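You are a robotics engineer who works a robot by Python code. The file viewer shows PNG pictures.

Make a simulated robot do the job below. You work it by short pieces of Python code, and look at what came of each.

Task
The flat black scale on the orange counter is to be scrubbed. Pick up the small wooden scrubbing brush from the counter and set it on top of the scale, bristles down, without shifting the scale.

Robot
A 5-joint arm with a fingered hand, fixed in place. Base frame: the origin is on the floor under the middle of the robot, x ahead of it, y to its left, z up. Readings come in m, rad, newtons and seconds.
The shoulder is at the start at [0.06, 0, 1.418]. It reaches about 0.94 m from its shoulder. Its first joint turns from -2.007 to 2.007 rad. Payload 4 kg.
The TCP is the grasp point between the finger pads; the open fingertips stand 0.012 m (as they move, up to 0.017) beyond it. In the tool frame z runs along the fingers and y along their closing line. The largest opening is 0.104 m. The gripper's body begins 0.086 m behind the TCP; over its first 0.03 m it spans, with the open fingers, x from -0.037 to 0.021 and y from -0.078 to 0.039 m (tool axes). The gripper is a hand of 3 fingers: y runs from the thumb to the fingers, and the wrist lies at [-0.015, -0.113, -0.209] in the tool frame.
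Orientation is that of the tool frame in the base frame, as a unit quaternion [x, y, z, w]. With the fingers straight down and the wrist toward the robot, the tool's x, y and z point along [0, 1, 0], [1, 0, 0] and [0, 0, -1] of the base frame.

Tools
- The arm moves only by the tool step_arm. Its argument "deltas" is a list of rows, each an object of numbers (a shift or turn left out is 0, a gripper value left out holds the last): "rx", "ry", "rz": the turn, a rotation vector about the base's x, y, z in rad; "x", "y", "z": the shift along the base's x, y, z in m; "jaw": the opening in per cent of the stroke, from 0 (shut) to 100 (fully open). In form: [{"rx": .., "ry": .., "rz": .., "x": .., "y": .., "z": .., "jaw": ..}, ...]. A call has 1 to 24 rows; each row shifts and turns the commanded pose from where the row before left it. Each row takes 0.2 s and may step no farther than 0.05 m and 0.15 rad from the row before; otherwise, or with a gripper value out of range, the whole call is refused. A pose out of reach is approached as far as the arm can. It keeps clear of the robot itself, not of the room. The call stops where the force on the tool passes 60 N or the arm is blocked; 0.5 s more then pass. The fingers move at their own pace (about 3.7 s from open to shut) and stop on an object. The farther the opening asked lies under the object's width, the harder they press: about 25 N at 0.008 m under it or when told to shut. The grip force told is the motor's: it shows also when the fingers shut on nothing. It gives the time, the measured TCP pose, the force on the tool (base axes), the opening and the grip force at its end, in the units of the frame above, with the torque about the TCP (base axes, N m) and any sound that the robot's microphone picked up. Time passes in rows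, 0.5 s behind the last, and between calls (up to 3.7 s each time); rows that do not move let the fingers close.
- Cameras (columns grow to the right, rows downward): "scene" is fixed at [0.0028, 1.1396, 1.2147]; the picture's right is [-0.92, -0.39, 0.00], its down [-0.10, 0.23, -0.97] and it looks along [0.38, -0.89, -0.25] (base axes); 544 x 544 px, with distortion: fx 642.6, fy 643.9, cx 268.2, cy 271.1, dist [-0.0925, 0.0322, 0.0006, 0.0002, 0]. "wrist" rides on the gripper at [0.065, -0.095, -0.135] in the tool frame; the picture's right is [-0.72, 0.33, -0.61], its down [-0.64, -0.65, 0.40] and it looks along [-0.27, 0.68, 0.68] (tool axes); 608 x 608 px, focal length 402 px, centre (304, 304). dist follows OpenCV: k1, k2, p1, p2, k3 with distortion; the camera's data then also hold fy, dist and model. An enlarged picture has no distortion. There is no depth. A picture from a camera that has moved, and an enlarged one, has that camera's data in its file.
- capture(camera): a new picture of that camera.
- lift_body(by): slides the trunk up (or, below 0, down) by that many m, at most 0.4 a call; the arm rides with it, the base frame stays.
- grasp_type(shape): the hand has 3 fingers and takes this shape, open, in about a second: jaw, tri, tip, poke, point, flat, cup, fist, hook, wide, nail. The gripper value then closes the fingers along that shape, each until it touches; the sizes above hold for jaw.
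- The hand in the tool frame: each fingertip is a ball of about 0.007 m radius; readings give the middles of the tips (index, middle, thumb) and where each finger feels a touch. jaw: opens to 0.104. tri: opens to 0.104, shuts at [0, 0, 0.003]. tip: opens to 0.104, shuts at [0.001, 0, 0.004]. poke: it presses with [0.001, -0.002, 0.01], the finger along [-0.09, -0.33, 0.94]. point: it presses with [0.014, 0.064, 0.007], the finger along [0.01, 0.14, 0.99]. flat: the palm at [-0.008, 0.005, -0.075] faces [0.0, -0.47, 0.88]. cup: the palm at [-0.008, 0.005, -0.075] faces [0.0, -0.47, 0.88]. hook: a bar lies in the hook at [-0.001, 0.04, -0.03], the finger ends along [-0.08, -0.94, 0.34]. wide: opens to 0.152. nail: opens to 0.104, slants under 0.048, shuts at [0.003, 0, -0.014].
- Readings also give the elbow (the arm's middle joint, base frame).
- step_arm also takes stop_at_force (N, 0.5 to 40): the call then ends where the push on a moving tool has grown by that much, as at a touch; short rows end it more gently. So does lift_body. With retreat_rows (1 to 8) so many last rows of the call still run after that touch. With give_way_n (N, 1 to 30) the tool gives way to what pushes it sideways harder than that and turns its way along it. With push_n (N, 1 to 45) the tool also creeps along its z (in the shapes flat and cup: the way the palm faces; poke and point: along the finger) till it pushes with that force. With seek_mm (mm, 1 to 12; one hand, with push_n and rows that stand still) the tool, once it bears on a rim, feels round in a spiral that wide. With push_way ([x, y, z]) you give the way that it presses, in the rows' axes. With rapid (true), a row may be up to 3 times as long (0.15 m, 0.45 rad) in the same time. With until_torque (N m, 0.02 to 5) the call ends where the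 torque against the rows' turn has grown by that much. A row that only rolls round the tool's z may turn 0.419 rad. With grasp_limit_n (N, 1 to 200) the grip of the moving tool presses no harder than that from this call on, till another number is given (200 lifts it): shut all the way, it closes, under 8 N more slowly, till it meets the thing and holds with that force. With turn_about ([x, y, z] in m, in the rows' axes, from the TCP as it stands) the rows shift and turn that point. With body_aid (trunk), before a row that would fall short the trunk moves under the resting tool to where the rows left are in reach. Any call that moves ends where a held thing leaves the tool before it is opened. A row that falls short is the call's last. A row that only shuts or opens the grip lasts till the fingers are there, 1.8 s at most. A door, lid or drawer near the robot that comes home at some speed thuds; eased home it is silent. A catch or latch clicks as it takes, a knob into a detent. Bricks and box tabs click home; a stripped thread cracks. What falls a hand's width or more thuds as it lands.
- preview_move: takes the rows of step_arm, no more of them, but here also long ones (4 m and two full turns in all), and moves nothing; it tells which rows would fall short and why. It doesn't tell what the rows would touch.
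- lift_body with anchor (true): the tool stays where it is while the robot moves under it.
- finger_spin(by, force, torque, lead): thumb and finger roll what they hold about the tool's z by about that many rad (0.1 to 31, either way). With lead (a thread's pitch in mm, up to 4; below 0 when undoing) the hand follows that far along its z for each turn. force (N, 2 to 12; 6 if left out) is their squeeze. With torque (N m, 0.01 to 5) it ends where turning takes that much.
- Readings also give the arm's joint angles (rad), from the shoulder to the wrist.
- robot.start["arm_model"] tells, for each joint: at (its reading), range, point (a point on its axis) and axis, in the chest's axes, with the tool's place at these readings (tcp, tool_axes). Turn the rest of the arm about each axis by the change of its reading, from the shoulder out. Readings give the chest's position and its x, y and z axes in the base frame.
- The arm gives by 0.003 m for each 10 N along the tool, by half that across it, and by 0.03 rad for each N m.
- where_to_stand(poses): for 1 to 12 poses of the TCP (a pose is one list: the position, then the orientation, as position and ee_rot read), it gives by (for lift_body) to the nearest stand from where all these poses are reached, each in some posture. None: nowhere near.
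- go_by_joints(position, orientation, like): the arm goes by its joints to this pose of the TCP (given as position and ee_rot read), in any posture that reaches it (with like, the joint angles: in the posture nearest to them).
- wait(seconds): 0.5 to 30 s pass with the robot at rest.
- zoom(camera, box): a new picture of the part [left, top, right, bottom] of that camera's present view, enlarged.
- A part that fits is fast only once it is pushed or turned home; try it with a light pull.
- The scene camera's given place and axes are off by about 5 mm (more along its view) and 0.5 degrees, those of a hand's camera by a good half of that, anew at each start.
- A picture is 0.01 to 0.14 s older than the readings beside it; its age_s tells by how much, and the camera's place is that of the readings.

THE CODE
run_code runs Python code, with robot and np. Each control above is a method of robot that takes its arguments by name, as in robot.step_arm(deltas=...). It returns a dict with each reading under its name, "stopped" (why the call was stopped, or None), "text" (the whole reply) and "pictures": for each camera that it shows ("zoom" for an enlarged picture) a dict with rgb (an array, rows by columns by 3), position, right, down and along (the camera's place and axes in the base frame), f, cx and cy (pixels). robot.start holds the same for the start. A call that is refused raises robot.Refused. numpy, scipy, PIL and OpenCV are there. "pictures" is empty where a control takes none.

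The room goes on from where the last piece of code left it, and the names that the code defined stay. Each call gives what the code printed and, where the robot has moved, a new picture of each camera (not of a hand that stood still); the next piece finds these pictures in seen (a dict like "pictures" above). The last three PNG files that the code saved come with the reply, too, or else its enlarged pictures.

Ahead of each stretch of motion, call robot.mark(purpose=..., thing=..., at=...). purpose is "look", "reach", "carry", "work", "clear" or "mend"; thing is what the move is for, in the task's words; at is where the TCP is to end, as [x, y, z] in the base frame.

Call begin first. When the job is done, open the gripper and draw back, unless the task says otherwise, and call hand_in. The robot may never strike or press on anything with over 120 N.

Request:
begin()

```text
The code runs in /workdir/runs/start0.
time: 0.0
position: [0.3445, 0.0248, 0.9557]
ee_rot: [0.686, 0.685, 0.186, 0.158]
ft_force: [0.8, 0.3, 0.5]
ft_torque: [-0.02, 0.0, 0.02]
width: 0.1036
grasp_force: 0.1
shape: jaw
fingertips: [[0.0061, 0.0582, 0.0026], [-0.0112, 0.0592, 0.0043], [-0.0004, -0.0589, 0.0022]]
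joint angles: [-0.026, 1.682, 0.0, 2.33, 0.0, -2.011, 0.042]
elbow: [0.3923, 0.0074, 1.3404]
trunk travel left (down, up): [-0.931, 0.059]
chest position: [0.0003, 0.0004, 1.4178]
chest axes: [[1.0, 0.0, 0.0], [0.0, 1.0, -0.0001], [0.0, 0.0001, 1.0]]
at 0 s; pictures: scene, wrist
```

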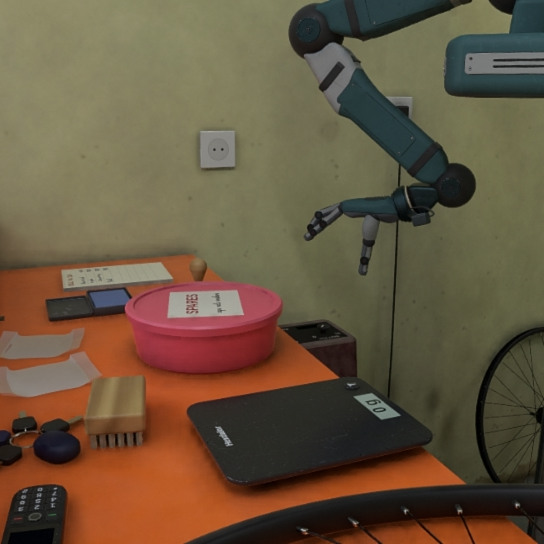

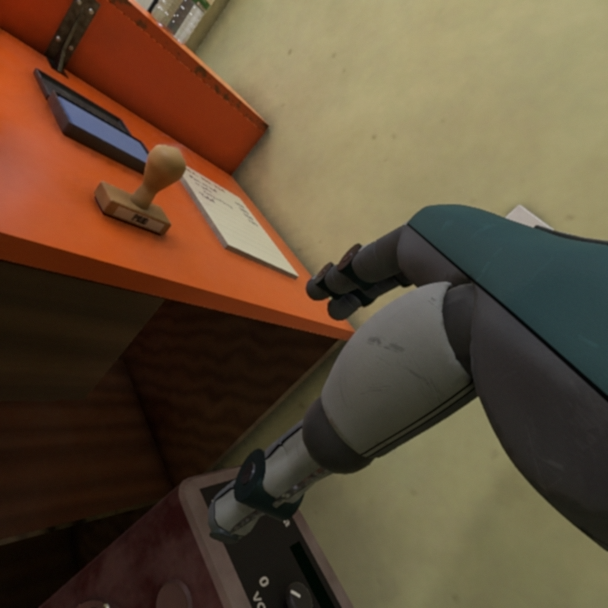

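```python
s=robot.start
for k,v in s.items():
    if k not in('pictures',): print(k,v)
for c,p in s['pictures'].items():
    print(c,{k:v for k,v in p.items() if k!='rgb'})
z1=robot.zoom(camera='scene',box=[60,350,180,470])
z2=robot.zoom(camera='scene',box=[170,290,450,544])
print(z1['text'])
```

```text
stopped None
text time: 0.0
position: [0.3445, 0.0248, 0.9557]
ee_rot: [0.686, 0.685, 0.186, 0.158]
ft_force: [0.8, 0.3, 0.5]
ft_torque: [-0.02, 0.0, 0.02]
width: 0.1036
grasp_force: 0.1
shape: jaw
fingertips: [[0.0061, 0.0582, 0.0026], [-0.0112, 0.0592, 0.0043], [-0.0004, -0.0589, 0.0022]]
joint angles: [-0.026, 1.682, 0.0, 2.33, 0.0, -2.011, 0.042]
elbow: [0.3923, 0.0074, 1.3404]
trunk travel left (down, up): [-0.931, 0.059]
chest position: [0.0003, 0.0004, 1.4178]
chest axes: [[1.0, 0.0, 0.0], [0.0, 1.0, -0.0001], [0.0, 0.0001, 1.0]]
time 0.0
position [0.3445, 0.0248, 0.9557]
ee_rot [0.686, 0.685, 0.186, 0.158]
ft_force [0.8, 0.3, 0.5]
ft_torque [-0.02, 0.0, 0.02]
width 0.1036
grasp_force 0.1
shape jaw
fingertips [[0.0061, 0.0582, 0.0026], [-0.0112, 0.0592, 0.0043], [-0.0004, -0.0589, 0.0022]]
joint angles [-0.026, 1.682, 0.0, 2.33, 0.0, -2.011, 0.042]
elbow [0.3923, 0.0074, 1.3404]
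trunk travel left (down, up) [-0.931, 0.059]
chest position [0.0003, 0.0004, 1.4178]
chest axes [[1.0, 0.0, 0.0], [0.0, 1.0, -0.0001], [0.0, 0.0001, 1.0]]
arm_model {'at': [-0.02635, 1.68285, 0.0, 2.33001, 0.0, -2.0101, 0.04276], 'range': [[-1.95477, 1.95477], [-0.31416, 2.70526], [0.0, 0.0], [0.03491, 2.56563], [0.0, 0.0], [-2.00713, 2.00713], [-3.00197, 3.00197]], 'point': [[0.06, -0.0001, -0.0999], [0.06, -0.0001, 0.0001], [0.1611, 0.0025, -0.0113], [0.3929, 0.0086, -0.075], [0.3302, 0.007, -0.1767], [0.1457, 0.0022, -0.3319], [0.2093, 0.0038, -0.3612]], 'axis': [[0.0, 0.0001, -1.0], [-0.0263, 0.9997, 0.0001], [0.0, 0.0, 0.0], [-0.0263, 0.9997, 0.0001], [0.0, 0.0, 0.0], [-0.0263, 0.9997, 0.0001], [0.9078, 0.0239, -0.4186]], 'slides': [False, False, False, False, False, False, False], 'tcp': [0.3445, 0.024, -0.4619], 'tool_axes': [[-0.0084, 0.9992, 0.0389], [0.8812, -0.011, 0.4727], [0.4727, 0.0382, -0.8804]]}
scene {'position': array([0.0028, 1.1396, 1.2147]), 'right': array([-0.9197, -0.3926,  0.    ]), 'down': array([-0.0971,  0.2276, -0.9689]), 'along': array([ 0.3804, -0.8911, -0.2475]), 'f': 642.6, 'cx': 268.2, 'cy': 271.1, 'fy': 643.9, 'dist': array([-0.0925,  0.0322,  0.0006,  0.0002,  0.    ]), 'model': 'radial', 'age_s': 0.085}
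wrist {'position': array([0.1953, 0.0831, 1.0314]), 'right': array([ 0.0025, -0.7446,  0.6675]), 'down': array([-0.3797, -0.6183, -0.6882]), 'along': array([ 0.9251, -0.2517, -0.2843]), 'f': 402.2, 'cx': 304.0, 'cy': 304.0, 'age_s': 0.097}
4.41 times; it has an f, cx and cy of its own
at 0 s; pictures: 002_zoom.png, 003_zoom.png
```

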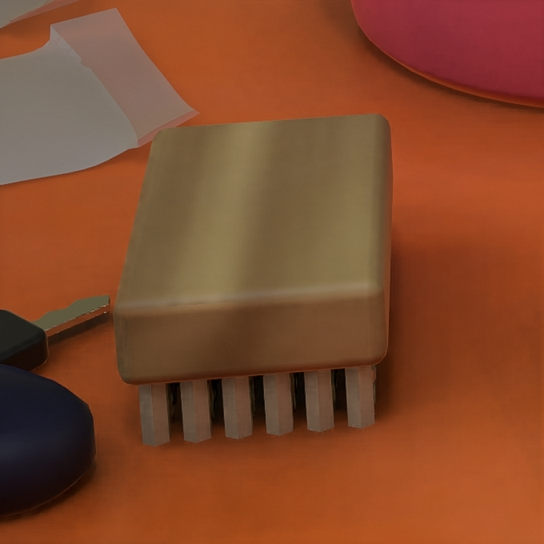

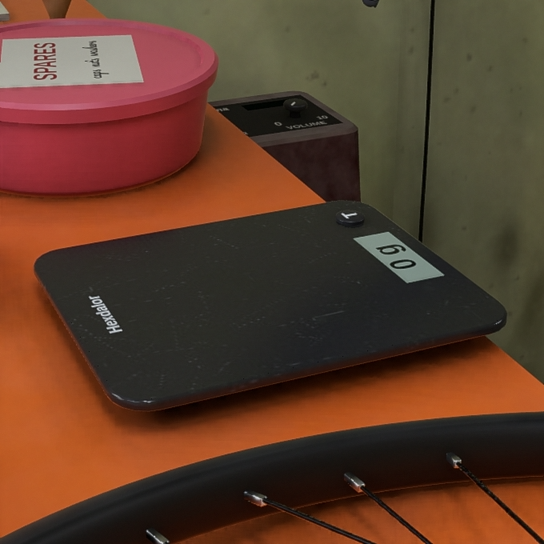

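```python
z3=robot.zoom(camera='scene',box=[30,200,230,400])
z4=robot.zoom(camera='wrist',box=[20,50,370,400])
for z in (z1,z2,z3,z4):
    print({k:v for k,v in z['pictures']['zoom'].items() if k!='rgb'}, z['pictures']['zoom']['rgb'].shape)
```

```text
{'position': array([0.0028, 1.1396, 1.2147]), 'right': array([-0.9197, -0.3926,  0.    ]), 'down': array([-0.0971,  0.2276, -0.9689]), 'along': array([ 0.3804, -0.8911, -0.2475]), 'f': 2831.8, 'cx': 933.9, 'cy': -347.1, 'age_s': 0.085} (544, 544, 3)
{'position': array([0.0028, 1.1396, 1.2147]), 'right': array([-0.9197, -0.3926,  0.    ]), 'down': array([-0.0971,  0.2276, -0.9689]), 'along': array([ 0.3804, -0.8911, -0.2475]), 'f': 1223.2, 'cx': 190.1, 'cy': -1.1, 'age_s': 0.085} (544, 544, 3)
{'position': array([0.0028, 1.1396, 1.2147]), 'right': array([-0.9197, -0.3926,  0.    ]), 'down': array([-0.0971,  0.2276, -0.9689]), 'along': array([ 0.3804, -0.8911, -0.2475]), 'f': 1715.4, 'cx': 646.0, 'cy': 193.7, 'age_s': 0.085} (544, 544, 3)
{'position': array([0.1953, 0.0831, 1.0314]), 'right': array([ 0.0025, -0.7446,  0.6675]), 'down': array([-0.3797, -0.6183, -0.6882]), 'along': array([ 0.9251, -0.2517, -0.2843]), 'f': 698.7, 'cx': 493.3, 'cy': 441.2, 'age_s': 0.097} (608, 608, 3)
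at 0 s; pictures: 004_zoom.png, 005_zoom.png
```

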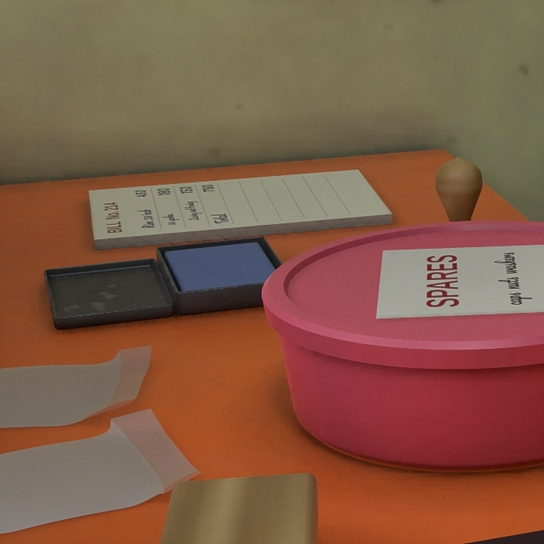

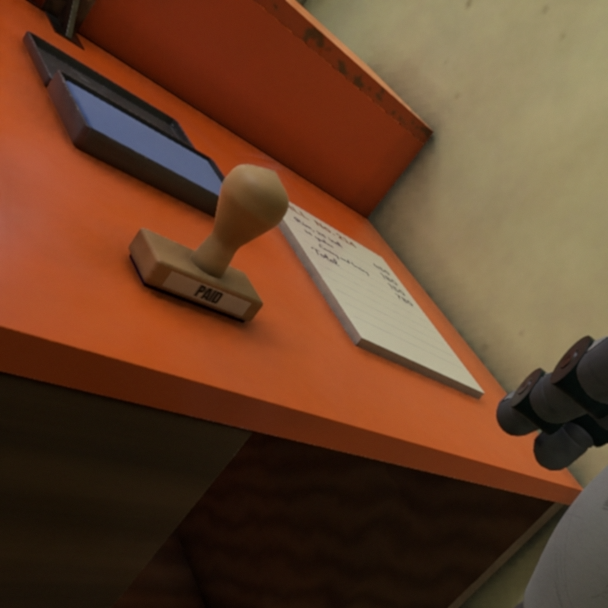

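```python
import cv2
from scipy.spatial.transform import Rotation as Rot
def P(z): return z['pictures']['zoom']
def ray(c,u,v):
    if 'dist' in c:
        K=np.array([[c['f'],0,c['cx']],[0,c.get('fy',c['f']),c['cy']],[0,0,1]])
        x,y=cv2.undistortPoints(np.array([[[u,v]]],float),K,np.array(c['dist']))[0,0]
    else: x,y=(u-c['cx'])/c['f'],(v-c['cy'])/c['f']
    d=c['right']*x+c['down']*y+c['along']
    return np.array(c['position']),d/np.linalg.norm(d)
def tri(*rs):
    A=0;b=0
    for o,d in rs:
        M=np.eye(3)-np.outer(d,d);A=A+M;b=b+M@o
    p=np.linalg.solve(A,b)
    return p.round(4),[round(float(np.linalg.norm(np.cross(p-o,d))),4) for o,d in rs]
def onz(c,u,v,z):
    o,d=ray(c,u,v);return o+d*(z-o[2])/d[2]
def proj(c,p):
    q=np.array(p)-c['position'];x=q@c['right']/(q@c['along']);y=q@c['down']/(q@c['along'])
    if 'dist' in c:
        k=c['dist'];r=x*x+y*y;m=1+k[0]*r+k[1]*r*r
        x,y=x*m+2*k[2]*x*y+k[3]*(r+2*x*x),y*m+k[2]*(r+2*y*y)+2*k[3]*x*y
    return np.array([c['cx']+c['f']*x,c['cy']+c.get('fy',c['f'])*y])
a,b=P(z3),P(z4)
print('stamp',tri(ray(a,458,181),ray(b,254,197)))
print('pad near',tri(ray(a,393,213),ray(b,361,338)))
print('pad far',tri(ray(a,358,170),ray(b,484,392)))
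print('corner',tri(ray(a,443,149),ray(b,583,489)))
print('ink',tri(ray(a,262,237),ray(b,222,195)))
print('ink2',tri(ray(a,178,293),ray(b,59,71)))
print('ink3',tri(ray(a,54,320),ray(b,28,32)))
```

```text
stamp (array([0.5591, 0.1587, 0.9375]), [0.0002, 0.0002])
pad near (array([0.6636, 0.0739, 0.8835]), [0.0003, 0.0003])
pad far (array([ 0.7633, -0.0351,  0.884 ]), [0.0013, 0.0013])
corner (array([ 0.7536, -0.1587,  0.8772]), [0.0017, 0.0017])
ink (array([0.6889, 0.2019, 0.893 ]), [0.002, 0.002])
ink2 (array([0.6742, 0.3125, 0.8889]), [0.0, 0.0])
ink3 (array([0.7273, 0.3646, 0.8802]), [0.0, 0.0])
at 0 s; pictures: none, as the robot has not moved
```

```python
Z=0.877
c=P(z1)
print('bristles',onz(c,143,446,Z),onz(c,374,427,Z))
for h in (0.03,0.035,0.04):
    print(h,[onz(c,u,v,Z+h).round(4) for u,v in [(115,306),(385,287),(389,114),(157,127)]])
c=P(z2)
for h in (0.015,0.02,0.025):
    print(h,[onz(c,u,v,Z+h).round(4) for u,v in [(26,253),(354,196),(520,320),(122,410)]])
sc=s['pictures']['scene']
print('edge',[onz(sc,u,v,Z).round(3) for u,v in [(282,329),(340,378),(428,450),(465,483),(530,530)]])
print('tub',[onz(sc,u,v,Z).round(3) for u,v in [(137,352),(200,374),(273,350)]])
print('tub top',[onz(sc,u,v,Z+.07).round(3) for u,v in [(125,311),(205,327),(282,302),(205,281)]])
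print('keys',[onz(sc,u,v,Z).round(3) for u,v in [(82,420),(80,452),(57,463)]])
print('wheel',[onz(sc,u,v,Z+.03).round(3) for u,v in [(190,540),(300,507),(420,487),(540,487)]])
z5=robot.zoom(camera='scene',box=[0,0,544,544])
```

```text
bristles [0.39986502 0.6724802  0.877     ] [0.35588394 0.64443834 0.877     ]
0.03 [array([0.4105, 0.6659, 0.907 ]), array([0.3585, 0.6334, 0.907 ]), array([0.414 , 0.5485, 0.907 ]), array([0.4658, 0.5799, 0.907 ])]
0.035 [array([0.4038, 0.6736, 0.912 ]), array([0.3527, 0.6417, 0.912 ]), array([0.4073, 0.5581, 0.912 ]), array([0.4582, 0.589 , 0.912 ])]
0.04 [array([0.3972, 0.6813, 0.917 ]), array([0.347 , 0.6499, 0.917 ]), array([0.4006, 0.5677, 0.917 ]), array([0.4507, 0.5981, 0.917 ])]
0.015 [array([0.3506, 0.5707, 0.892 ]), array([0.1959, 0.4144, 0.892 ]), array([0.0715, 0.5369, 0.892 ]), array([0.2274, 0.6932, 0.892 ])]
0.02 [array([0.3452, 0.5795, 0.897 ]), array([0.1929, 0.4257, 0.897 ]), array([0.0705, 0.5463, 0.897 ]), array([0.224 , 0.7002, 0.897 ])]
0.025 [array([0.3398, 0.5883, 0.902 ]), array([0.1899, 0.4369, 0.902 ]), array([0.0694, 0.5556, 0.902 ]), array([0.2205, 0.7071, 0.902 ])]
edge [array([0.358, 0.253, 0.877]), array([0.218, 0.399, 0.877]), array([0.082, 0.538, 0.877]), array([0.039, 0.586, 0.877]), array([-0.021,  0.638,  0.877])]
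tub [array([0.511, 0.426, 0.877]), array([0.391, 0.458, 0.877]), array([0.336, 0.341, 0.877])]
tub top [array([0.508, 0.453, 0.947]), array([0.376, 0.468, 0.947]), array([0.327, 0.33 , 0.947]), array([0.482, 0.274, 0.947])]
keys [array([0.45 , 0.625, 0.877]), array([0.407, 0.682, 0.877]), array([0.414, 0.709, 0.877])]
wheel [array([0.214, 0.791, 0.907]), array([0.154, 0.72 , 0.907]), array([0.07 , 0.656, 0.907]), array([-0.025,  0.618,  0.907])]
at 0 s; pictures: 006_zoom.png
```

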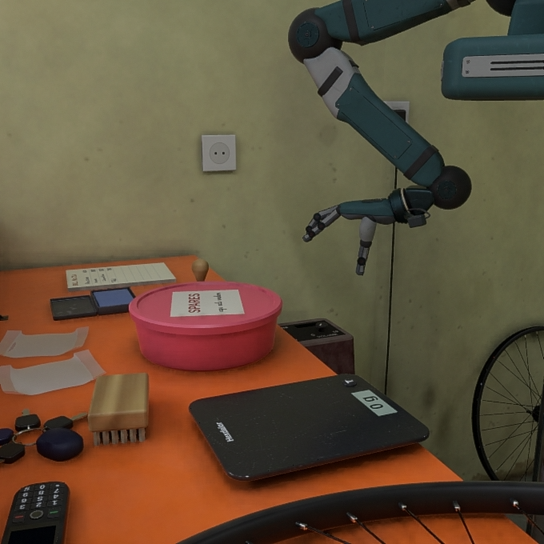

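```python
am=s['arm_model']
R0=np.array(am['tool_axes']).T
U,_,Vt=np.linalg.svd(R0);R0=U@Vt
ax_t=R0.T@np.array(am['axis'][6]); wr_t=R0.T@(np.array(am['point'][5])-am['tcp'])
print(ax_t,wr_t)
ax_t=np.array([0,ax_t[1],ax_t[2]]);ax_t/=np.linalg.norm(ax_t)
Rd=np.array([[0,1,0],[1,0,0],[0,0,-1.]]).T
from scipy.optimize import least_squares
def Rof(psi,th,ro): return Rot.from_euler('z',psi).as_matrix()@Rot.from_euler('y',th).as_matrix()@Rd@Rot.from_rotvec(ax_t*ro).as_matrix()
def feas(p,th,ro):
    psi=np.arctan2(p[1],p[0]-.06)
    for i in range(200):
        w=p+Rof(psi,th,ro)@wr_t
        e=-np.sin(psi)*(w[0]-.06)+np.cos(psi)*w[1]
        psi+=e/np.hypot(p[0]-.06,p[1])
    return Rof(psi,th,ro)
def params(R):
    return least_squares(lambda x:Rot.from_matrix(Rof(*x)@R.T).as_rotvec(),[0.5,0,0]).x
def grasp_par(p,az):
    yd=np.array([np.cos(az),np.sin(az),0])
    return least_squares(lambda x:feas(p,*x)[:,1]-yd,[0,0]).x
def rows_from(p0,Rs,poses,jaws=None):
    rows=[];p=np.array(p0);R=Rs
    for i,(q,Q) in enumerate(poses):
        d=q-p;r=Rot.from_matrix(Q@R.T).as_rotvec()
        row=dict(x=float(d[0]),y=float(d[1]),z=float(d[2]),rx=float(r[0]),ry=float(r[1]),rz=float(r[2]))
        if jaws is not None: row['jaw']=float(jaws[i])
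        rows.append(row);p=q;R=Q
    return rows
def ease(n,a=0.25):
    t=(np.arange(n)+.5)/n;v=np.minimum(1,np.minimum(t,1-t)/a);return np.cumsum(v)/v.sum()
def bez(C,ss):
    from scipy.special import comb
    C=np.array(C,float);n=len(C)-1;t=np.linspace(0,1,500)
    B=sum(comb(n,k)*(t**k*(1-t)**(n-k))[:,None]*C[k] for k in range(n+1))
    L=np.r_[0,np.cumsum(np.linalg.norm(np.diff(B,axis=0),axis=1))]
    return np.array([[np.interp(x*L[-1],L,B[:,j]) for j in range(3)] for x in ss])
p0=np.array(s['position']);Rs=Rot.from_quat(s['ee_rot']).as_matrix()
x0=params(Rs);print(x0, Rot.from_matrix(feas(p0,*x0[1:])@Rs.T).as_rotvec())
G=np.array([0.405,0.616,0.904]);gp=grasp_par(G,np.radians(31.5));Rg=feas(G,*gp);print(gp,Rg.round(3))
pre=G+np.array([0.005,-0.02,0.085])
ss=ease(20)
pts=bez([p0,[0.35,0.10,1.08],[0.41,0.50,1.09],pre],ss)
poses=[(q,feas(q,*(x0[1:]+(gp-x0[1:])*u))) for q,u in zip(pts,ss)]
rows=rows_from(p0,Rs,poses,[100]*10+[88]*10)
print(pts.round(3));print(max(np.linalg.norm([r['x'],r['y'],r['z']]) for r in rows))
print(robot.preview_move(deltas=rows)['text'])
print(robot.where_to_stand(poses=[list(G)+list(Rot.from_matrix(Rg).as_quat())])['text'])
```

```text
[-7.11489514e-06  6.01811035e-01  7.98574660e-01] [-0.01506116 -0.11349167 -0.20925936]
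[ 0.02619315 -0.49218095  0.04270563] [-1.20284900e-10  1.06827522e-11  2.75614539e-03]
[-0.09278907  0.59585247] [[-0.484  0.853 -0.197]
 [ 0.789  0.522  0.322]
 [ 0.378 -0.    -0.926]]
[[0.345 0.027 0.959]
 [0.345 0.034 0.969]
 [0.347 0.049 0.983]
 [0.35  0.072 1.   ]
 [0.354 0.105 1.017]
 [0.358 0.143 1.031]
 [0.364 0.183 1.042]
 [0.369 0.223 1.049]
 [0.374 0.263 1.054]
 [0.379 0.304 1.057]
 [0.385 0.345 1.058]
 [0.39  0.385 1.056]
 [0.395 0.426 1.052]
 [0.399 0.467 1.046]
 [0.404 0.506 1.036]
 [0.407 0.541 1.024]
 [0.409 0.567 1.011]
 [0.41  0.584 1.   ]
 [0.41  0.593 0.992]
 [0.41  0.596 0.989]]
0.04113222729638619
every row is in reach
fingertips at the last pose, as now bent (base frame): [[0.457, 0.63, 0.988], [0.465, 0.618, 0.981], [0.359, 0.566, 0.987]]
by: -0.3
at 0 s; pictures: scene, wrist
```

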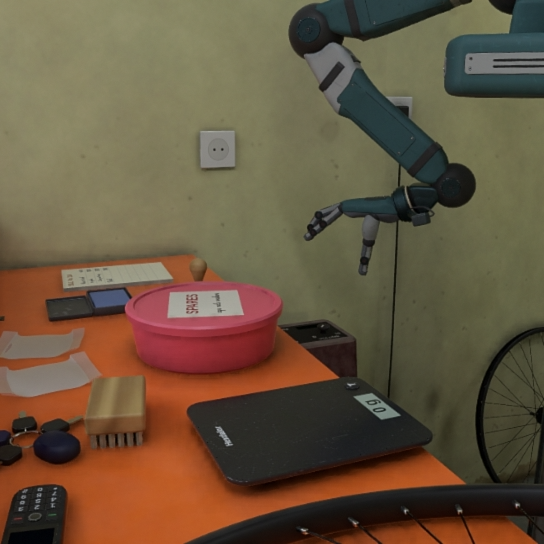

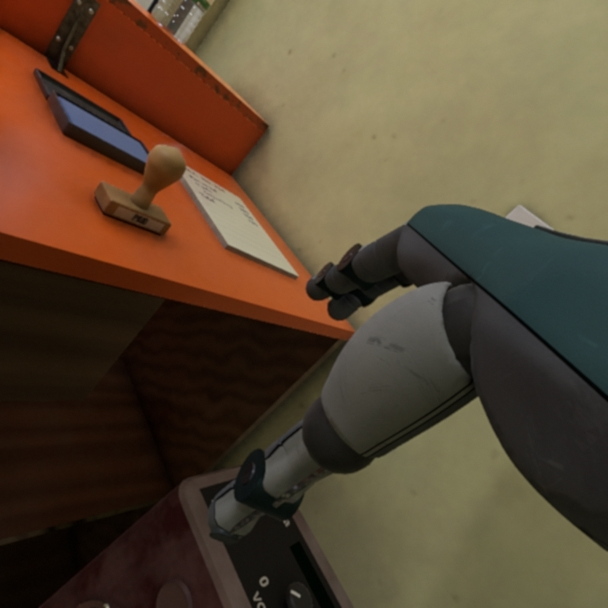

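```python
S=np.array([0.215,0.57,0.925])
pp=[(pre,feas(pre,*gp)),(G,Rg),(G+[0,0,.06],Rg),(S+[0,0,.03],feas(S,*gp)),(S,feas(S,*gp))]
print(robot.preview_move(deltas=rows_from(p0,Rs,pp[:2]))['text'])
print(robot.preview_move(deltas=rows_from(p0,Rs,pp))['text'])
pt=np.array(am['point'])
L1=np.linalg.norm(pt[3]-pt[1]);L2=np.linalg.norm(pt[5]-pt[3]);print(L1,L2)
for q,Q in pp:
    w=q+Q@wr_t;print(w.round(3),np.linalg.norm(w-[.06,0,1.418]), robot.where_to_stand(poses=[list(q)+list(Rot.from_matrix(Q).as_quat())])['text'])
```

```text
would fall short: row 1, 2 (row 1: joint 4 at its end (1 is at the shoulder); short by 0.573 m and 0.855 rad; another posture of the arm reaches the last pose; with body_aid the robot looks for a place from which the rows are in reach)
fingertips at the last pose, as now bent (base frame): [[0.451, 0.651, 0.904], [0.46, 0.639, 0.896], [0.354, 0.585, 0.902]]
would fall short: row 1, 2, 3, 4, 5 (row 1: joint 4 at its end (1 is at the shoulder); short by 0.573 m and 0.855 rad; another posture of the arm reaches the last pose; with body_aid the robot looks for a place from which the rows are in reach)
fingertips at the last pose, as now bent (base frame): [[0.251, 0.615, 0.925], [0.263, 0.605, 0.917], [0.173, 0.528, 0.923]]
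0.3413767859711612 0.35657595263842456
[0.359 0.458 1.177] 0.5979659087196609 by: -0.2
[0.357 0.477 1.092] 0.6498110114036569 by: -0.3
[0.357 0.477 1.152] 0.6218851643358424 by: -0.2
[0.201 0.424 1.143] 0.5245114880473134 by: 0.0
[0.201 0.424 1.113] 0.5408409170484606 by: 0.0
at 0 s; pictures: scene, wrist
```

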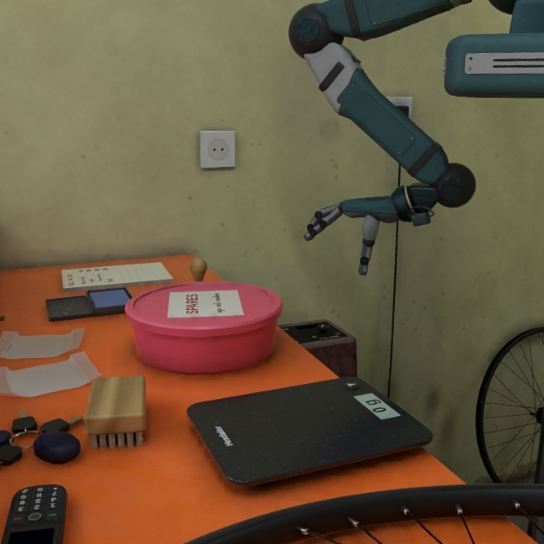

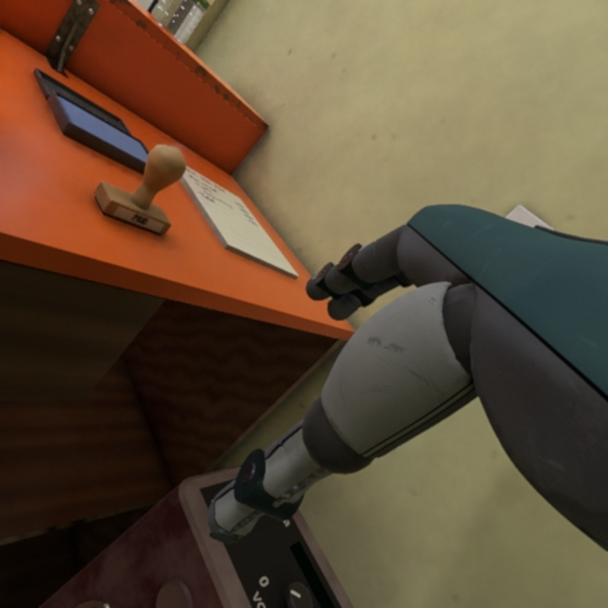

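```python
def fk(q):
    p=np.array(am['tcp']);R=R0.copy()
    for j in (6,5,3,1,0):
        a_=np.array(am['axis'][j]);a_/=np.linalg.norm(a_)
        M=Rot.from_rotvec(a_*(q[j]-am['at'][j])).as_matrix()
        p=pt[j]+M@(p-pt[j]);R=M@R
    return p,R
def ik(p,R,cz=1.4178):
    def f(x):
        P_,R_=fk([x[0],x[1],0,x[2],0,x[3],x[4]])
        return np.r_[P_+[0,0,cz]-p,.3*Rot.from_matrix(R_@R.T).as_rotvec()]
    r=least_squares(f,[-1,1.7,1,-.5,.5]);return r.x.round(3),round(r.cost,7)
for q,Q in pp: print(ik(q,Q))
for q,Q in poses: print(ik(q,Q))
ext=[(pre+(G-pre)*u,feas(pre+(G-pre)*u,*gp)) for u in (.25,.5,.75,1)]
print(robot.preview_move(deltas=rows_from(p0,Rs,poses+ext))['text'])
```

```text
(array([-0.993,  1.321,  1.299, -0.216,  0.596]), np.float64(0.0))
(array([-1.015,  1.604,  0.962, -0.163,  0.596]), np.float64(0.0))
(array([-1.015,  1.421,  1.157, -0.175,  0.596]), np.float64(0.0))
(array([-1.251,  1.273,  1.656, -0.526,  0.596]), np.float64(0.0))
(array([-1.251,  1.358,  1.583, -0.538,  0.596]), np.float64(0.0))
(array([-0.036,  1.671,  2.342, -2.007,  0.046]), np.float64(0.0))
(array([-0.061,  1.637,  2.375, -1.998,  0.057]), np.float64(0.0))
(array([-0.108,  1.581,  2.422, -1.975,  0.076]), np.float64(0.0))
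(array([-0.182,  1.502,  2.473, -1.928,  0.102]), np.float64(0.0))
(array([-0.28 ,  1.399,  2.514, -1.843,  0.135]), np.float64(0.0))
(array([-0.384,  1.288,  2.532, -1.723,  0.172]), np.float64(0.0))
(array([-0.479,  1.184,  2.523, -1.584,  0.209]), np.float64(0.0))
(array([-0.564,  1.097,  2.49 , -1.437,  0.246]), np.float64(0.0))
(array([-0.638,  1.03 ,  2.436, -1.289,  0.282]), np.float64(0.0))
(array([-0.703,  0.986,  2.362, -1.145,  0.319]), np.float64(0.0))
(array([-0.76 ,  0.965,  2.271, -1.007,  0.356]), np.float64(0.0))
(array([-0.809,  0.966,  2.165, -0.874,  0.393]), np.float64(0.0))
(array([-0.853,  0.986,  2.045, -0.748,  0.43 ]), np.float64(0.0))
(array([-0.891,  1.025,  1.91 , -0.625,  0.467]), np.float64(0.0))
(array([-0.925,  1.082,  1.759, -0.504,  0.504]), np.float64(0.0))
(array([-0.952,  1.151,  1.608, -0.398,  0.537]), np.float64(0.0))
(array([-0.972,  1.217,  1.479, -0.316,  0.563]), np.float64(0.0))
(array([-0.984,  1.272,  1.38 , -0.259,  0.581]), np.float64(0.0))
(array([-0.991,  1.308,  1.319, -0.227,  0.592]), np.float64(0.0))
(array([-0.993,  1.321,  1.299, -0.216,  0.596]), np.float64(0.0))
every row is in reach
fingertips at the last pose, as now bent (base frame): [[0.451, 0.651, 0.904], [0.46, 0.639, 0.896], [0.354, 0.585, 0.902]]
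at 0 s; pictures: scene, wrist
```

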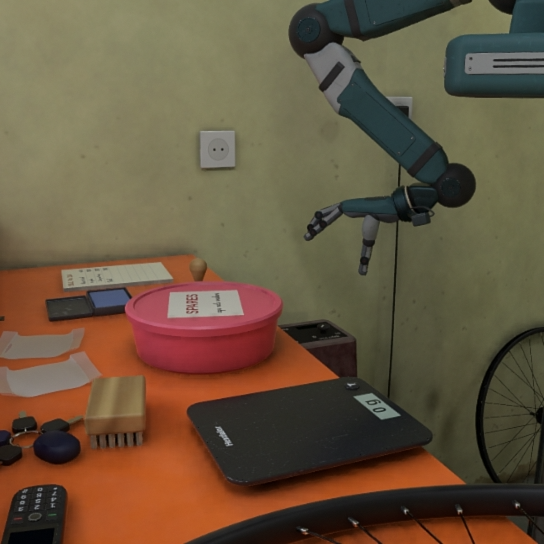

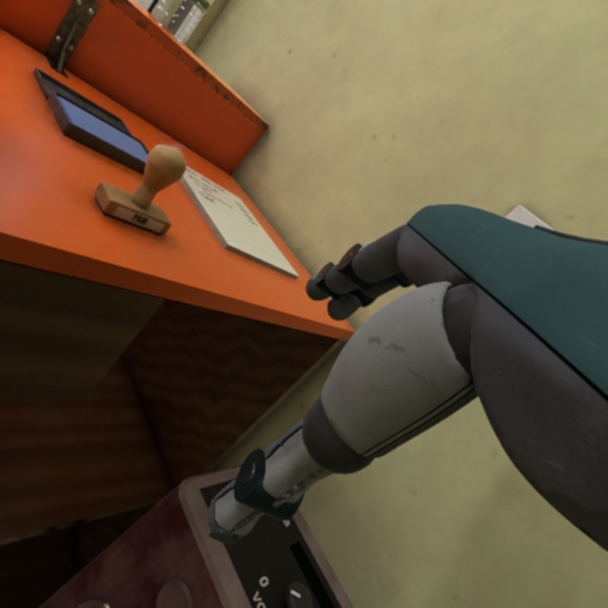

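```python
robot.mark(purpose='reach',thing='small wooden scrubbing brush',at=[float(v) for v in G])
r=robot.step_arm(deltas=rows);print(r['text'])
cmd=poses[-1]
```

```text
time: 4.4
position: [0.4104, 0.5961, 0.9886]
ee_rot: [0.489, 0.851, 0.093, -0.167]
ft_force: [-0.1, -0.1, -0.2]
ft_torque: [-0.05, -0.04, 0.01]
width: 0.0902
grasp_force: 0.1
shape: jaw
fingertips: [[0.0062, 0.0535, 0.0042], [-0.0106, 0.0522, 0.0036], [-0.0001, -0.0523, 0.0029]]
joint angles: [-0.993, 1.319, 0.0, 1.299, 0.0, -0.211, 0.593]
elbow: [0.247, 0.2838, 1.4657]
joints allow a turn about the tool's z of: [0.0, 0.0]
trunk travel left (down, up): [-0.931, 0.059]
chest position: [0.0003, 0.0008, 1.4178]
chest axes: [[1.0, 0.0, 0.0], [0.0, 1.0, -0.0003], [0.0, 0.0003, 1.0]]
at 4 s; pictures: scene, wrist
```

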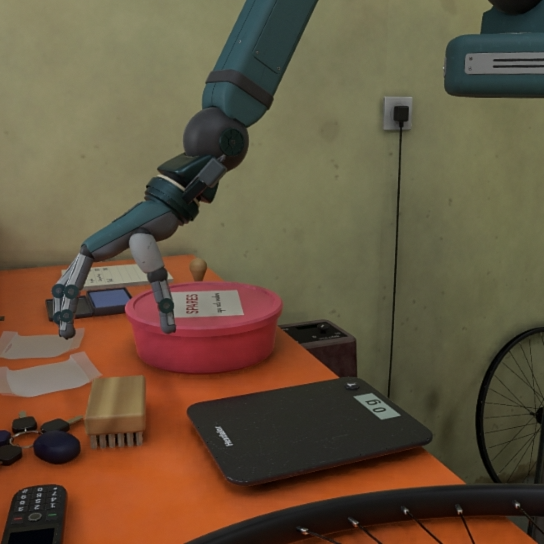

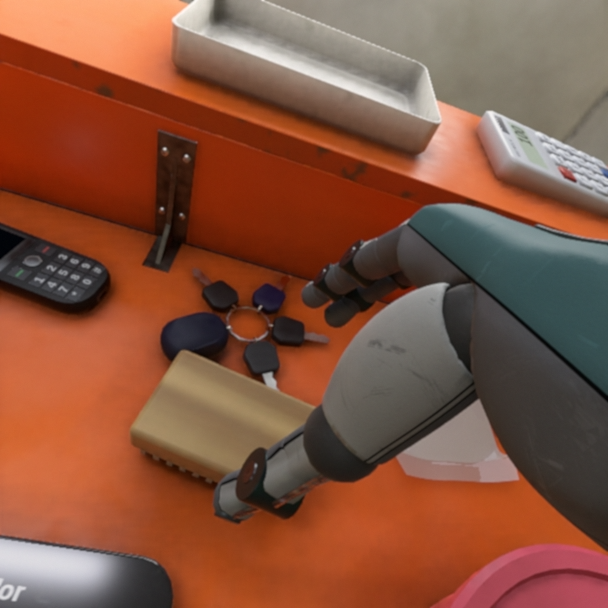

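```python
W=seen['wrist'];SC=seen['scene']
z6=robot.zoom(camera='wrist',box=[110,280,370,540])
z7=robot.zoom(camera='scene',box=[20,290,200,470])
w=P(z6)
for h in (0.03,0.035,0.04):
    print(h,[proj(w,onz(P(z1),u,v,Z+h)).round(0) for u,v in [(115,306),(385,287),(389,114),(157,127)]])
Rn=Rot.from_quat(r['ee_rot']).as_matrix()
for t in r['fingertips']:
    q=np.array(r['position'])+Rn@t;print(q.round(4),proj(w,q).round(),proj(P(z7),q).round())
```

```text
0.03 [array([190., 173.]), array([ 59., 372.]), array([460., 546.]), array([527., 324.])]
0.035 [array([155., 151.]), array([ 17., 348.]), array([420., 522.]), array([494., 304.])]
0.04 [array([118., 130.]), array([-27., 322.]), array([378., 498.]), array([459., 282.])]
[0.4529 0.6294 0.9868] [474.  32.] [154. 116.]
[0.4597 0.6151 0.981 ] [527.  82.] [166. 116.]
[0.3647 0.5706 0.9861] [290. 504.] [450. 100.]
at 4 s; pictures: 022_zoom.png, 023_zoom.png
```

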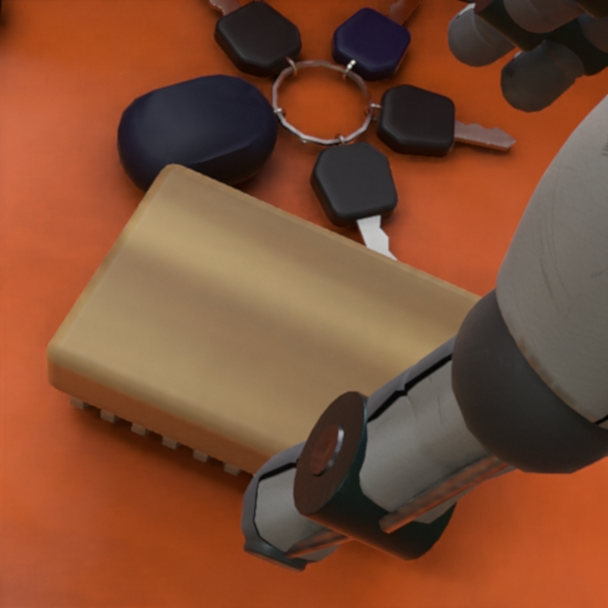

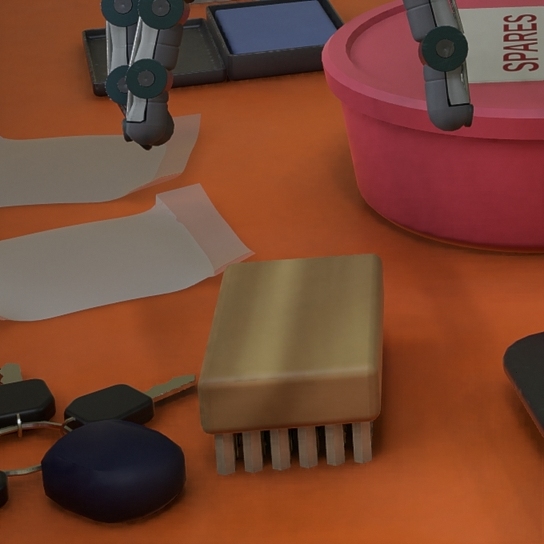

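```python
def corr(c,dz=0.002,ang=0.003):
    c=dict(c);M=Rot.from_rotvec(c['right']*ang).as_matrix()
    c['down']=M@c['down'];c['along']=M@c['along'];c['position']=c['position']+[0,0,dz];return c
for t in r['fingertips']:
    q=np.array(r['position'])+Rn@t;print(proj(corr(P(z7)),q).round())
c1=corr(P(z1));c7=corr(P(z7));c2=corr(P(z2));a2=corr(a)
print('A',tri(ray(c1,115,306),ray(w,169,160)))
print('B',tri(ray(c1,386,287),ray(w,45,352)))
print('B low',tri(ray(c1,385,365),ray(w,50,388)))
print('bristle',tri(ray(c1,372,428),ray(w,74,407)))
print('fob',tri(ray(c7,114,470),ray(w,198,135)))
print('key',tri(ray(c7,150,394),ray(w,369,219)))
print('pad near',tri(ray(a2,393,213),ray(b,361,338)),'corner',tri(ray(a2,443,149),ray(b,583,489)))
for zt in (0.913,0.915,0.917):
    C=np.array([onz(c1,u,v,zt) for u,v in [(115,306),(386,287),(390,114),(156,127)]]);print(C.round(4),C.mean(0).round(4))
    e=C[0]-C[3];e2=C[1]-C[2];print(np.degrees(np.arctan2(e[1],e[0]))-90,np.degrees(np.arctan2(e2[1],e2[0]))-90)
    e=onz(w,180,165,zt)-onz(w,478,296,zt);print('wrist',np.degrees(np.arctan2(e[1],e[0]))-90,onz(w,169,160,zt),onz(w,45,352,zt))
for zs in (.895,.9,.905):
    C=np.array([onz(c2,u,v,zs) for u,v in [(26,253),(354,196),(520,320),(122,410)]]);print(C.round(3),C.mean(0).round(3),proj(W,C[0]),proj(W,C[0]*.6+C[3]*.4))
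```

```text
[154. 126.]
[166. 127.]
[450. 110.]
A (array([0.4062, 0.6693, 0.9133]), [0.0009, 0.0009])
B (array([0.3565, 0.6367, 0.9134]), [0.0007, 0.0007])
B low (array([0.3575, 0.636 , 0.8927]), [0.0001, 0.0001])
bristle (array([0.363 , 0.6345, 0.8743]), [0.0003, 0.0003])
fob (array([0.4292, 0.6882, 0.8843]), [0.0012, 0.0012])
key (array([0.4587, 0.6367, 0.8829]), [0.0001, 0.0001])
pad near (array([0.6629, 0.0736, 0.8866]), [0.0025, 0.0025]) corner (array([ 0.753 , -0.1585,  0.8807]), [0.0015, 0.0015])
[[0.4079 0.6685 0.913 ]
 [0.3561 0.6361 0.913 ]
 [0.4116 0.5512 0.913 ]
 [0.4635 0.5826 0.913 ]] [0.4098 0.6096 0.913 ]
32.93971698783899 33.149703854794325
wrist 33.266855003762345 [0.40543771 0.66892024 0.913     ] [0.35715978 0.63718242 0.913     ]
[[0.4052 0.6716 0.915 ]
 [0.3538 0.6394 0.915 ]
 [0.4089 0.5551 0.915 ]
 [0.4604 0.5863 0.915 ]] [0.4071 0.6131 0.915 ]
32.93971698783895 33.149703854794325
wrist 33.26685500376239 [0.40470321 0.66789865 0.915     ] [0.35685594 0.63644395 0.915     ]
[[0.4025 0.6747 0.917 ]
 [0.3515 0.6427 0.917 ]
 [0.4062 0.559  0.917 ]
 [0.4574 0.59   0.917 ]] [0.4044 0.6166 0.917 ]
32.93971698783895 33.149703854794325
wrist 33.266855003762444 [0.40396871 0.66687706 0.917     ] [0.35655211 0.63570548 0.917     ]
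[[0.352 0.568 0.895]
 [0.197 0.411 0.895]
 [0.072 0.535 0.895]
 [0.228 0.692 0.895]] [0.212 0.551 0.895] [183.59795729 564.96511738] [ 32.90997449 542.06564533]
[[0.347 0.577 0.9  ]
 [0.194 0.422 0.9  ]
 [0.071 0.544 0.9  ]
 [0.225 0.699 0.9  ]] [0.209 0.56  0.9  ] [164.98780539 554.41757584] [ 12.58100561 530.76676391]
[[0.341 0.586 0.905]
 [0.191 0.433 0.905]
 [0.07  0.553 0.905]
 [0.221 0.706 0.905]] [0.206 0.57  0.905] [145.64931402 543.4572386 ] [ -8.55271093 519.02060213]
at 4 s; pictures: none, as the robot has not moved
```

```python
G=np.array([0.4095,0.6095,0.9085]);gp2=grasp_par(G,np.radians(33.1))
ss=ease(7,.35)
pts=bez([cmd[0],G+[0,0,.04],G],ss)
poses=[(q,feas(q,*(gp+(gp2-gp)*u))) for q,u in zip(pts,ss)]
robot.mark(purpose='reach',thing='small wooden scrubbing brush',at=[float(v) for v in G])
r=robot.step_arm(deltas=rows_from(*cmd,poses,[77]*7));print(r['text'])
cmd=poses[-1]
Rn=Rot.from_quat(r['ee_rot']).as_matrix()
for t in r['fingertips']: print((np.array(r['position'])+Rn@t).round(4))
z8=robot.zoom(camera='scene',box=[40,320,190,470])
```

```text
time: 6.3
position: [0.4112, 0.6091, 0.9091]
ee_rot: [0.471, 0.865, 0.085, -0.154]
ft_force: [0.3, -0.3, 0.0]
ft_torque: [-0.01, 0.01, -0.01]
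width: 0.0799
grasp_force: 0.0
shape: jaw
fingertips: [[0.0063, 0.047, 0.0034], [-0.0116, 0.0481, 0.0036], [-0.0006, -0.0484, 0.0038]]
joint angles: [-1.005, 1.576, 0.0, 0.993, 0.0, -0.152, 0.55]
elbow: [0.2381, 0.2875, 1.3818]
joints allow a turn about the tool's z of: [0.0, 0.0]
trunk travel left (down, up): [-0.931, 0.059]
chest position: [0.0003, 0.0007, 1.4178]
chest axes: [[1.0, 0.0, 0.0], [0.0, 1.0, -0.0003], [0.0, 0.0003, 1.0]]
[0.4468 0.6405 0.9082]
[0.4569 0.6271 0.9018]
[0.3701 0.5835 0.9052]
at 6 s; pictures: scene, wrist, 025_zoom.png
```

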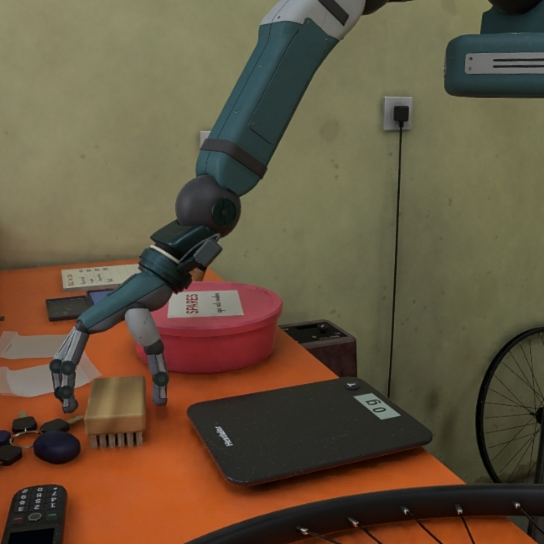

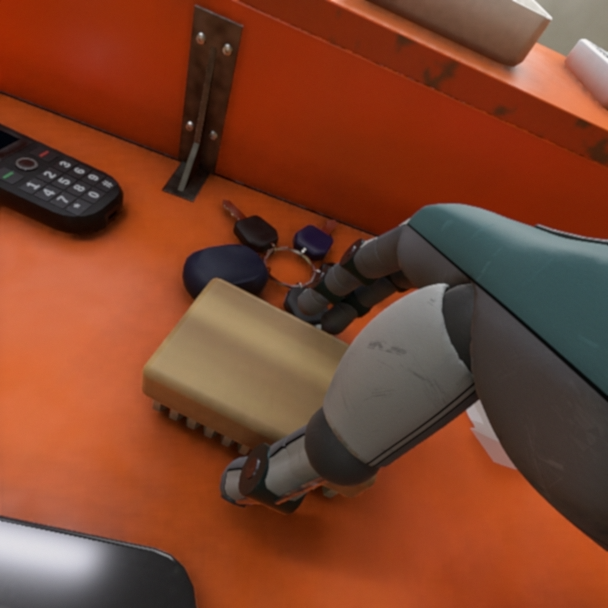

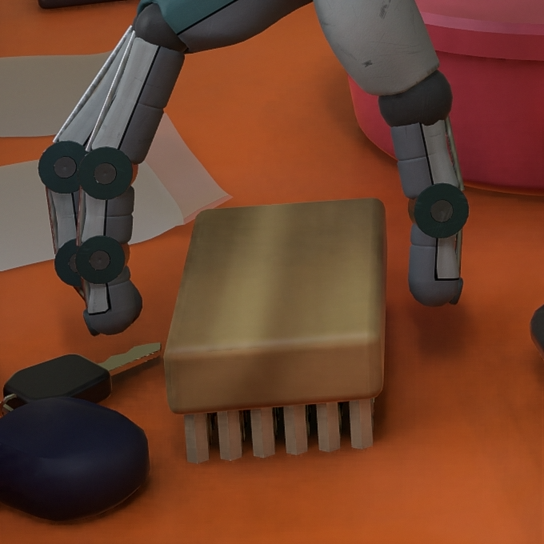

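```python
G=G+[0,0,-0.0015]
robot.mark(purpose='reach',thing='small wooden scrubbing brush',at=[float(v) for v in G])
r=robot.step_arm(deltas=[dict(z=-0.0015,jaw=0),dict(jaw=0),dict(jaw=0),dict(jaw=0)],grasp_limit_n=14);print(r['text'])
cmd=(G,cmd[1])
z8=robot.zoom(camera='scene',box=[40,320,190,470])
```

```text
time: 7.6
position: [0.4102, 0.6093, 0.9074]
ee_rot: [0.471, 0.865, 0.085, -0.154]
ft_force: [-0.9, -0.2, 0.3]
mean force: [-0.01, -0.11, 0.02]
ft_torque: [-0.02, 0.01, 0.0]
width: 0.0557
grasp_force: 14.4
shape: jaw
fingertips: [[0.0051, 0.0349, 0.0033], [-0.0107, 0.0351, 0.0031], [0.0002, -0.0365, 0.0033]]
touch: [[0.0062, 0.03, 0.005], [-0.0105, 0.0304, 0.0042], [0.0002, -0.0301, 0.0031]]
joint angles: [-1.005, 1.583, 0.0, 0.986, 0.0, -0.15, 0.55]
elbow: [0.2399, 0.2853, 1.374]
joints allow a turn about the tool's z of: [0.0, 0.0]
trunk travel left (down, up): [-0.931, 0.059]
chest position: [0.0003, 0.0007, 1.4178]
chest axes: [[1.0, 0.0, 0.0], [0.0, 1.0, -0.0003], [0.0, 0.0003, 1.0]]
at 8 s; pictures: scene, wrist, 028_zoom.png
```

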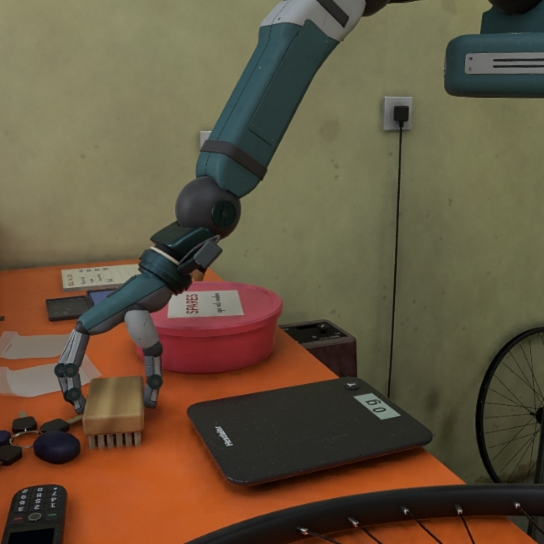

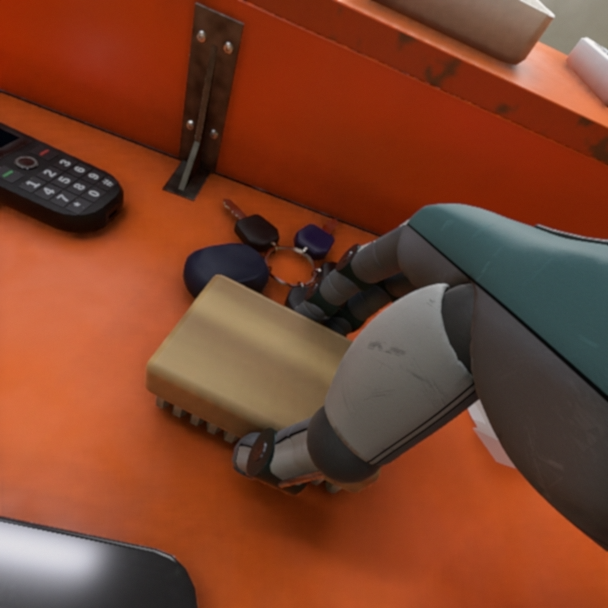

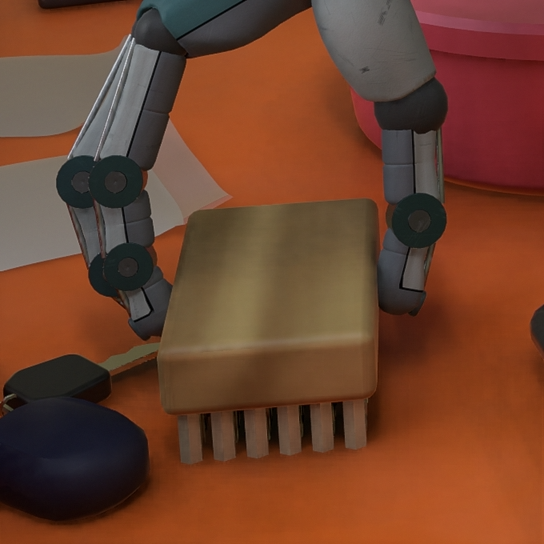

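```python
S=np.array([0.216,0.555,0.926]);H=S+[0,0,0.018]
ss=ease(16,.3)
pts=bez([G,G+[0,0,.06],G+[-0.01,0,.10],H+[0.01,0.005,.06],H],ss)
print(pts.round(3))
poses=[(q,feas(q,*gp2)) for q in pts]
robot.mark(purpose='carry',thing='small wooden scrubbing brush',at=[float(v) for v in S])
r=robot.step_arm(deltas=rows_from(*cmd,poses));print(r['text'])
cmd=poses[-1]
z9=robot.zoom(camera='scene',box=[180,270,440,530])
```

```text
[[0.409 0.609 0.909]
 [0.409 0.609 0.917]
 [0.408 0.609 0.929]
 [0.404 0.608 0.946]
 [0.392 0.606 0.965]
 [0.373 0.601 0.978]
 [0.351 0.595 0.985]
 [0.328 0.588 0.989]
 [0.305 0.582 0.989]
 [0.283 0.575 0.986]
 [0.26  0.569 0.981]
 [0.24  0.563 0.973]
 [0.227 0.559 0.963]
 [0.219 0.556 0.953]
 [0.217 0.555 0.946]
 [0.216 0.555 0.944]]
time: 11.1
position: [0.2169, 0.5555, 0.9437]
ee_rot: [0.364, 0.915, 0.064, -0.162]
ft_force: [0.1, -0.2, -0.2]
ft_torque: [0.03, 0.0, 0.01]
width: 0.0537
grasp_force: 14.0
shape: jaw
fingertips: [[0.0065, 0.0342, 0.0043], [-0.0107, 0.0351, 0.0031], [-0.0001, -0.0352, 0.0033]]
touch: [[0.0054, 0.0302, 0.0038], [-0.0109, 0.0301, 0.0038], [0.0001, -0.0299, 0.003]]
joint angles: [-1.241, 1.285, 0.0, 1.677, 0.0, -0.541, 0.545]
elbow: [0.1675, 0.3193, 1.4773]
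joints allow a turn about the tool's z of: [0.0, 0.0]
trunk travel left (down, up): [-0.931, 0.059]
chest position: [0.0003, 0.0008, 1.4178]
chest axes: [[1.0, 0.0, 0.0], [0.0, 1.0, -0.0004], [0.0, 0.0004, 1.0]]
at 11 s; pictures: scene, wrist, 031_zoom.png
```

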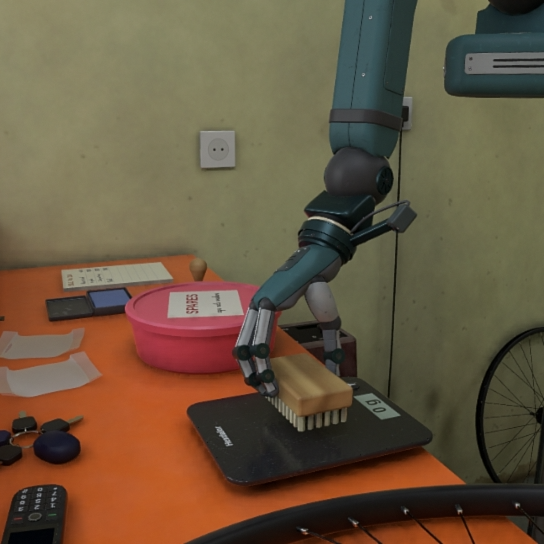

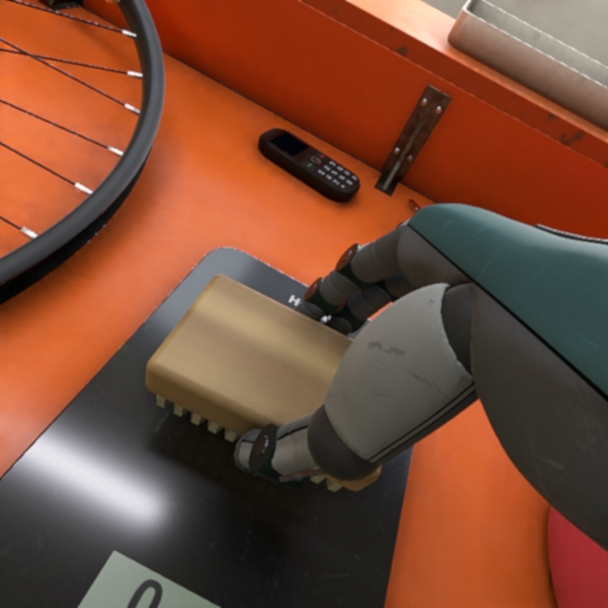

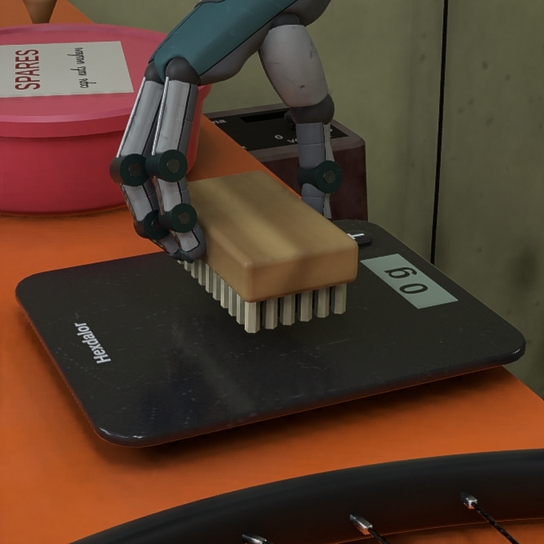

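```python
robot.mark(purpose='carry',thing='small wooden scrubbing brush',at=[float(v) for v in S])
r=robot.step_arm(deltas=[dict(z=-0.004)]*2+[dict(z=-0.003)]+[dict(z=-0.0015)]*9,stop_at_force=2);print(r['text'])
z9=robot.zoom(camera='scene',box=[180,270,440,530])
```

```text
time: 13.6
position: [0.2163, 0.5546, 0.9251]
ee_rot: [0.364, 0.915, 0.064, -0.162]
ft_force: [-1.2, -0.9, 1.2]
ft_torque: [0.02, 0.0, 0.0]
width: 0.0537
grasp_force: 13.9
shape: jaw
fingertips: [[0.0065, 0.0342, 0.0043], [-0.0107, 0.0351, 0.0031], [0.0012, -0.0347, 0.0033]]
touch: [[0.0063, 0.0308, 0.0039], [-0.0117, 0.0305, 0.0041], [0.002, -0.0299, 0.0036]]
joint angles: [-1.241, 1.337, 0.0, 1.632, 0.0, -0.55, 0.546]
elbow: [0.1723, 0.3214, 1.4599]
joints allow a turn about the tool's z of: [0.0, 0.0]
trunk travel left (down, up): [-0.931, 0.059]
chest position: [0.0002, 0.0005, 1.4178]
chest axes: [[1.0, 0.0, 0.0001], [0.0, 1.0, -0.0002], [-0.0001, 0.0002, 1.0]]
stopped in row 10: the force on the tool changed by as much as was asked; the commanded pose now lies on the row's line, as far along as the tool got
at 14 s; pictures: scene, wrist, 034_zoom.png
```

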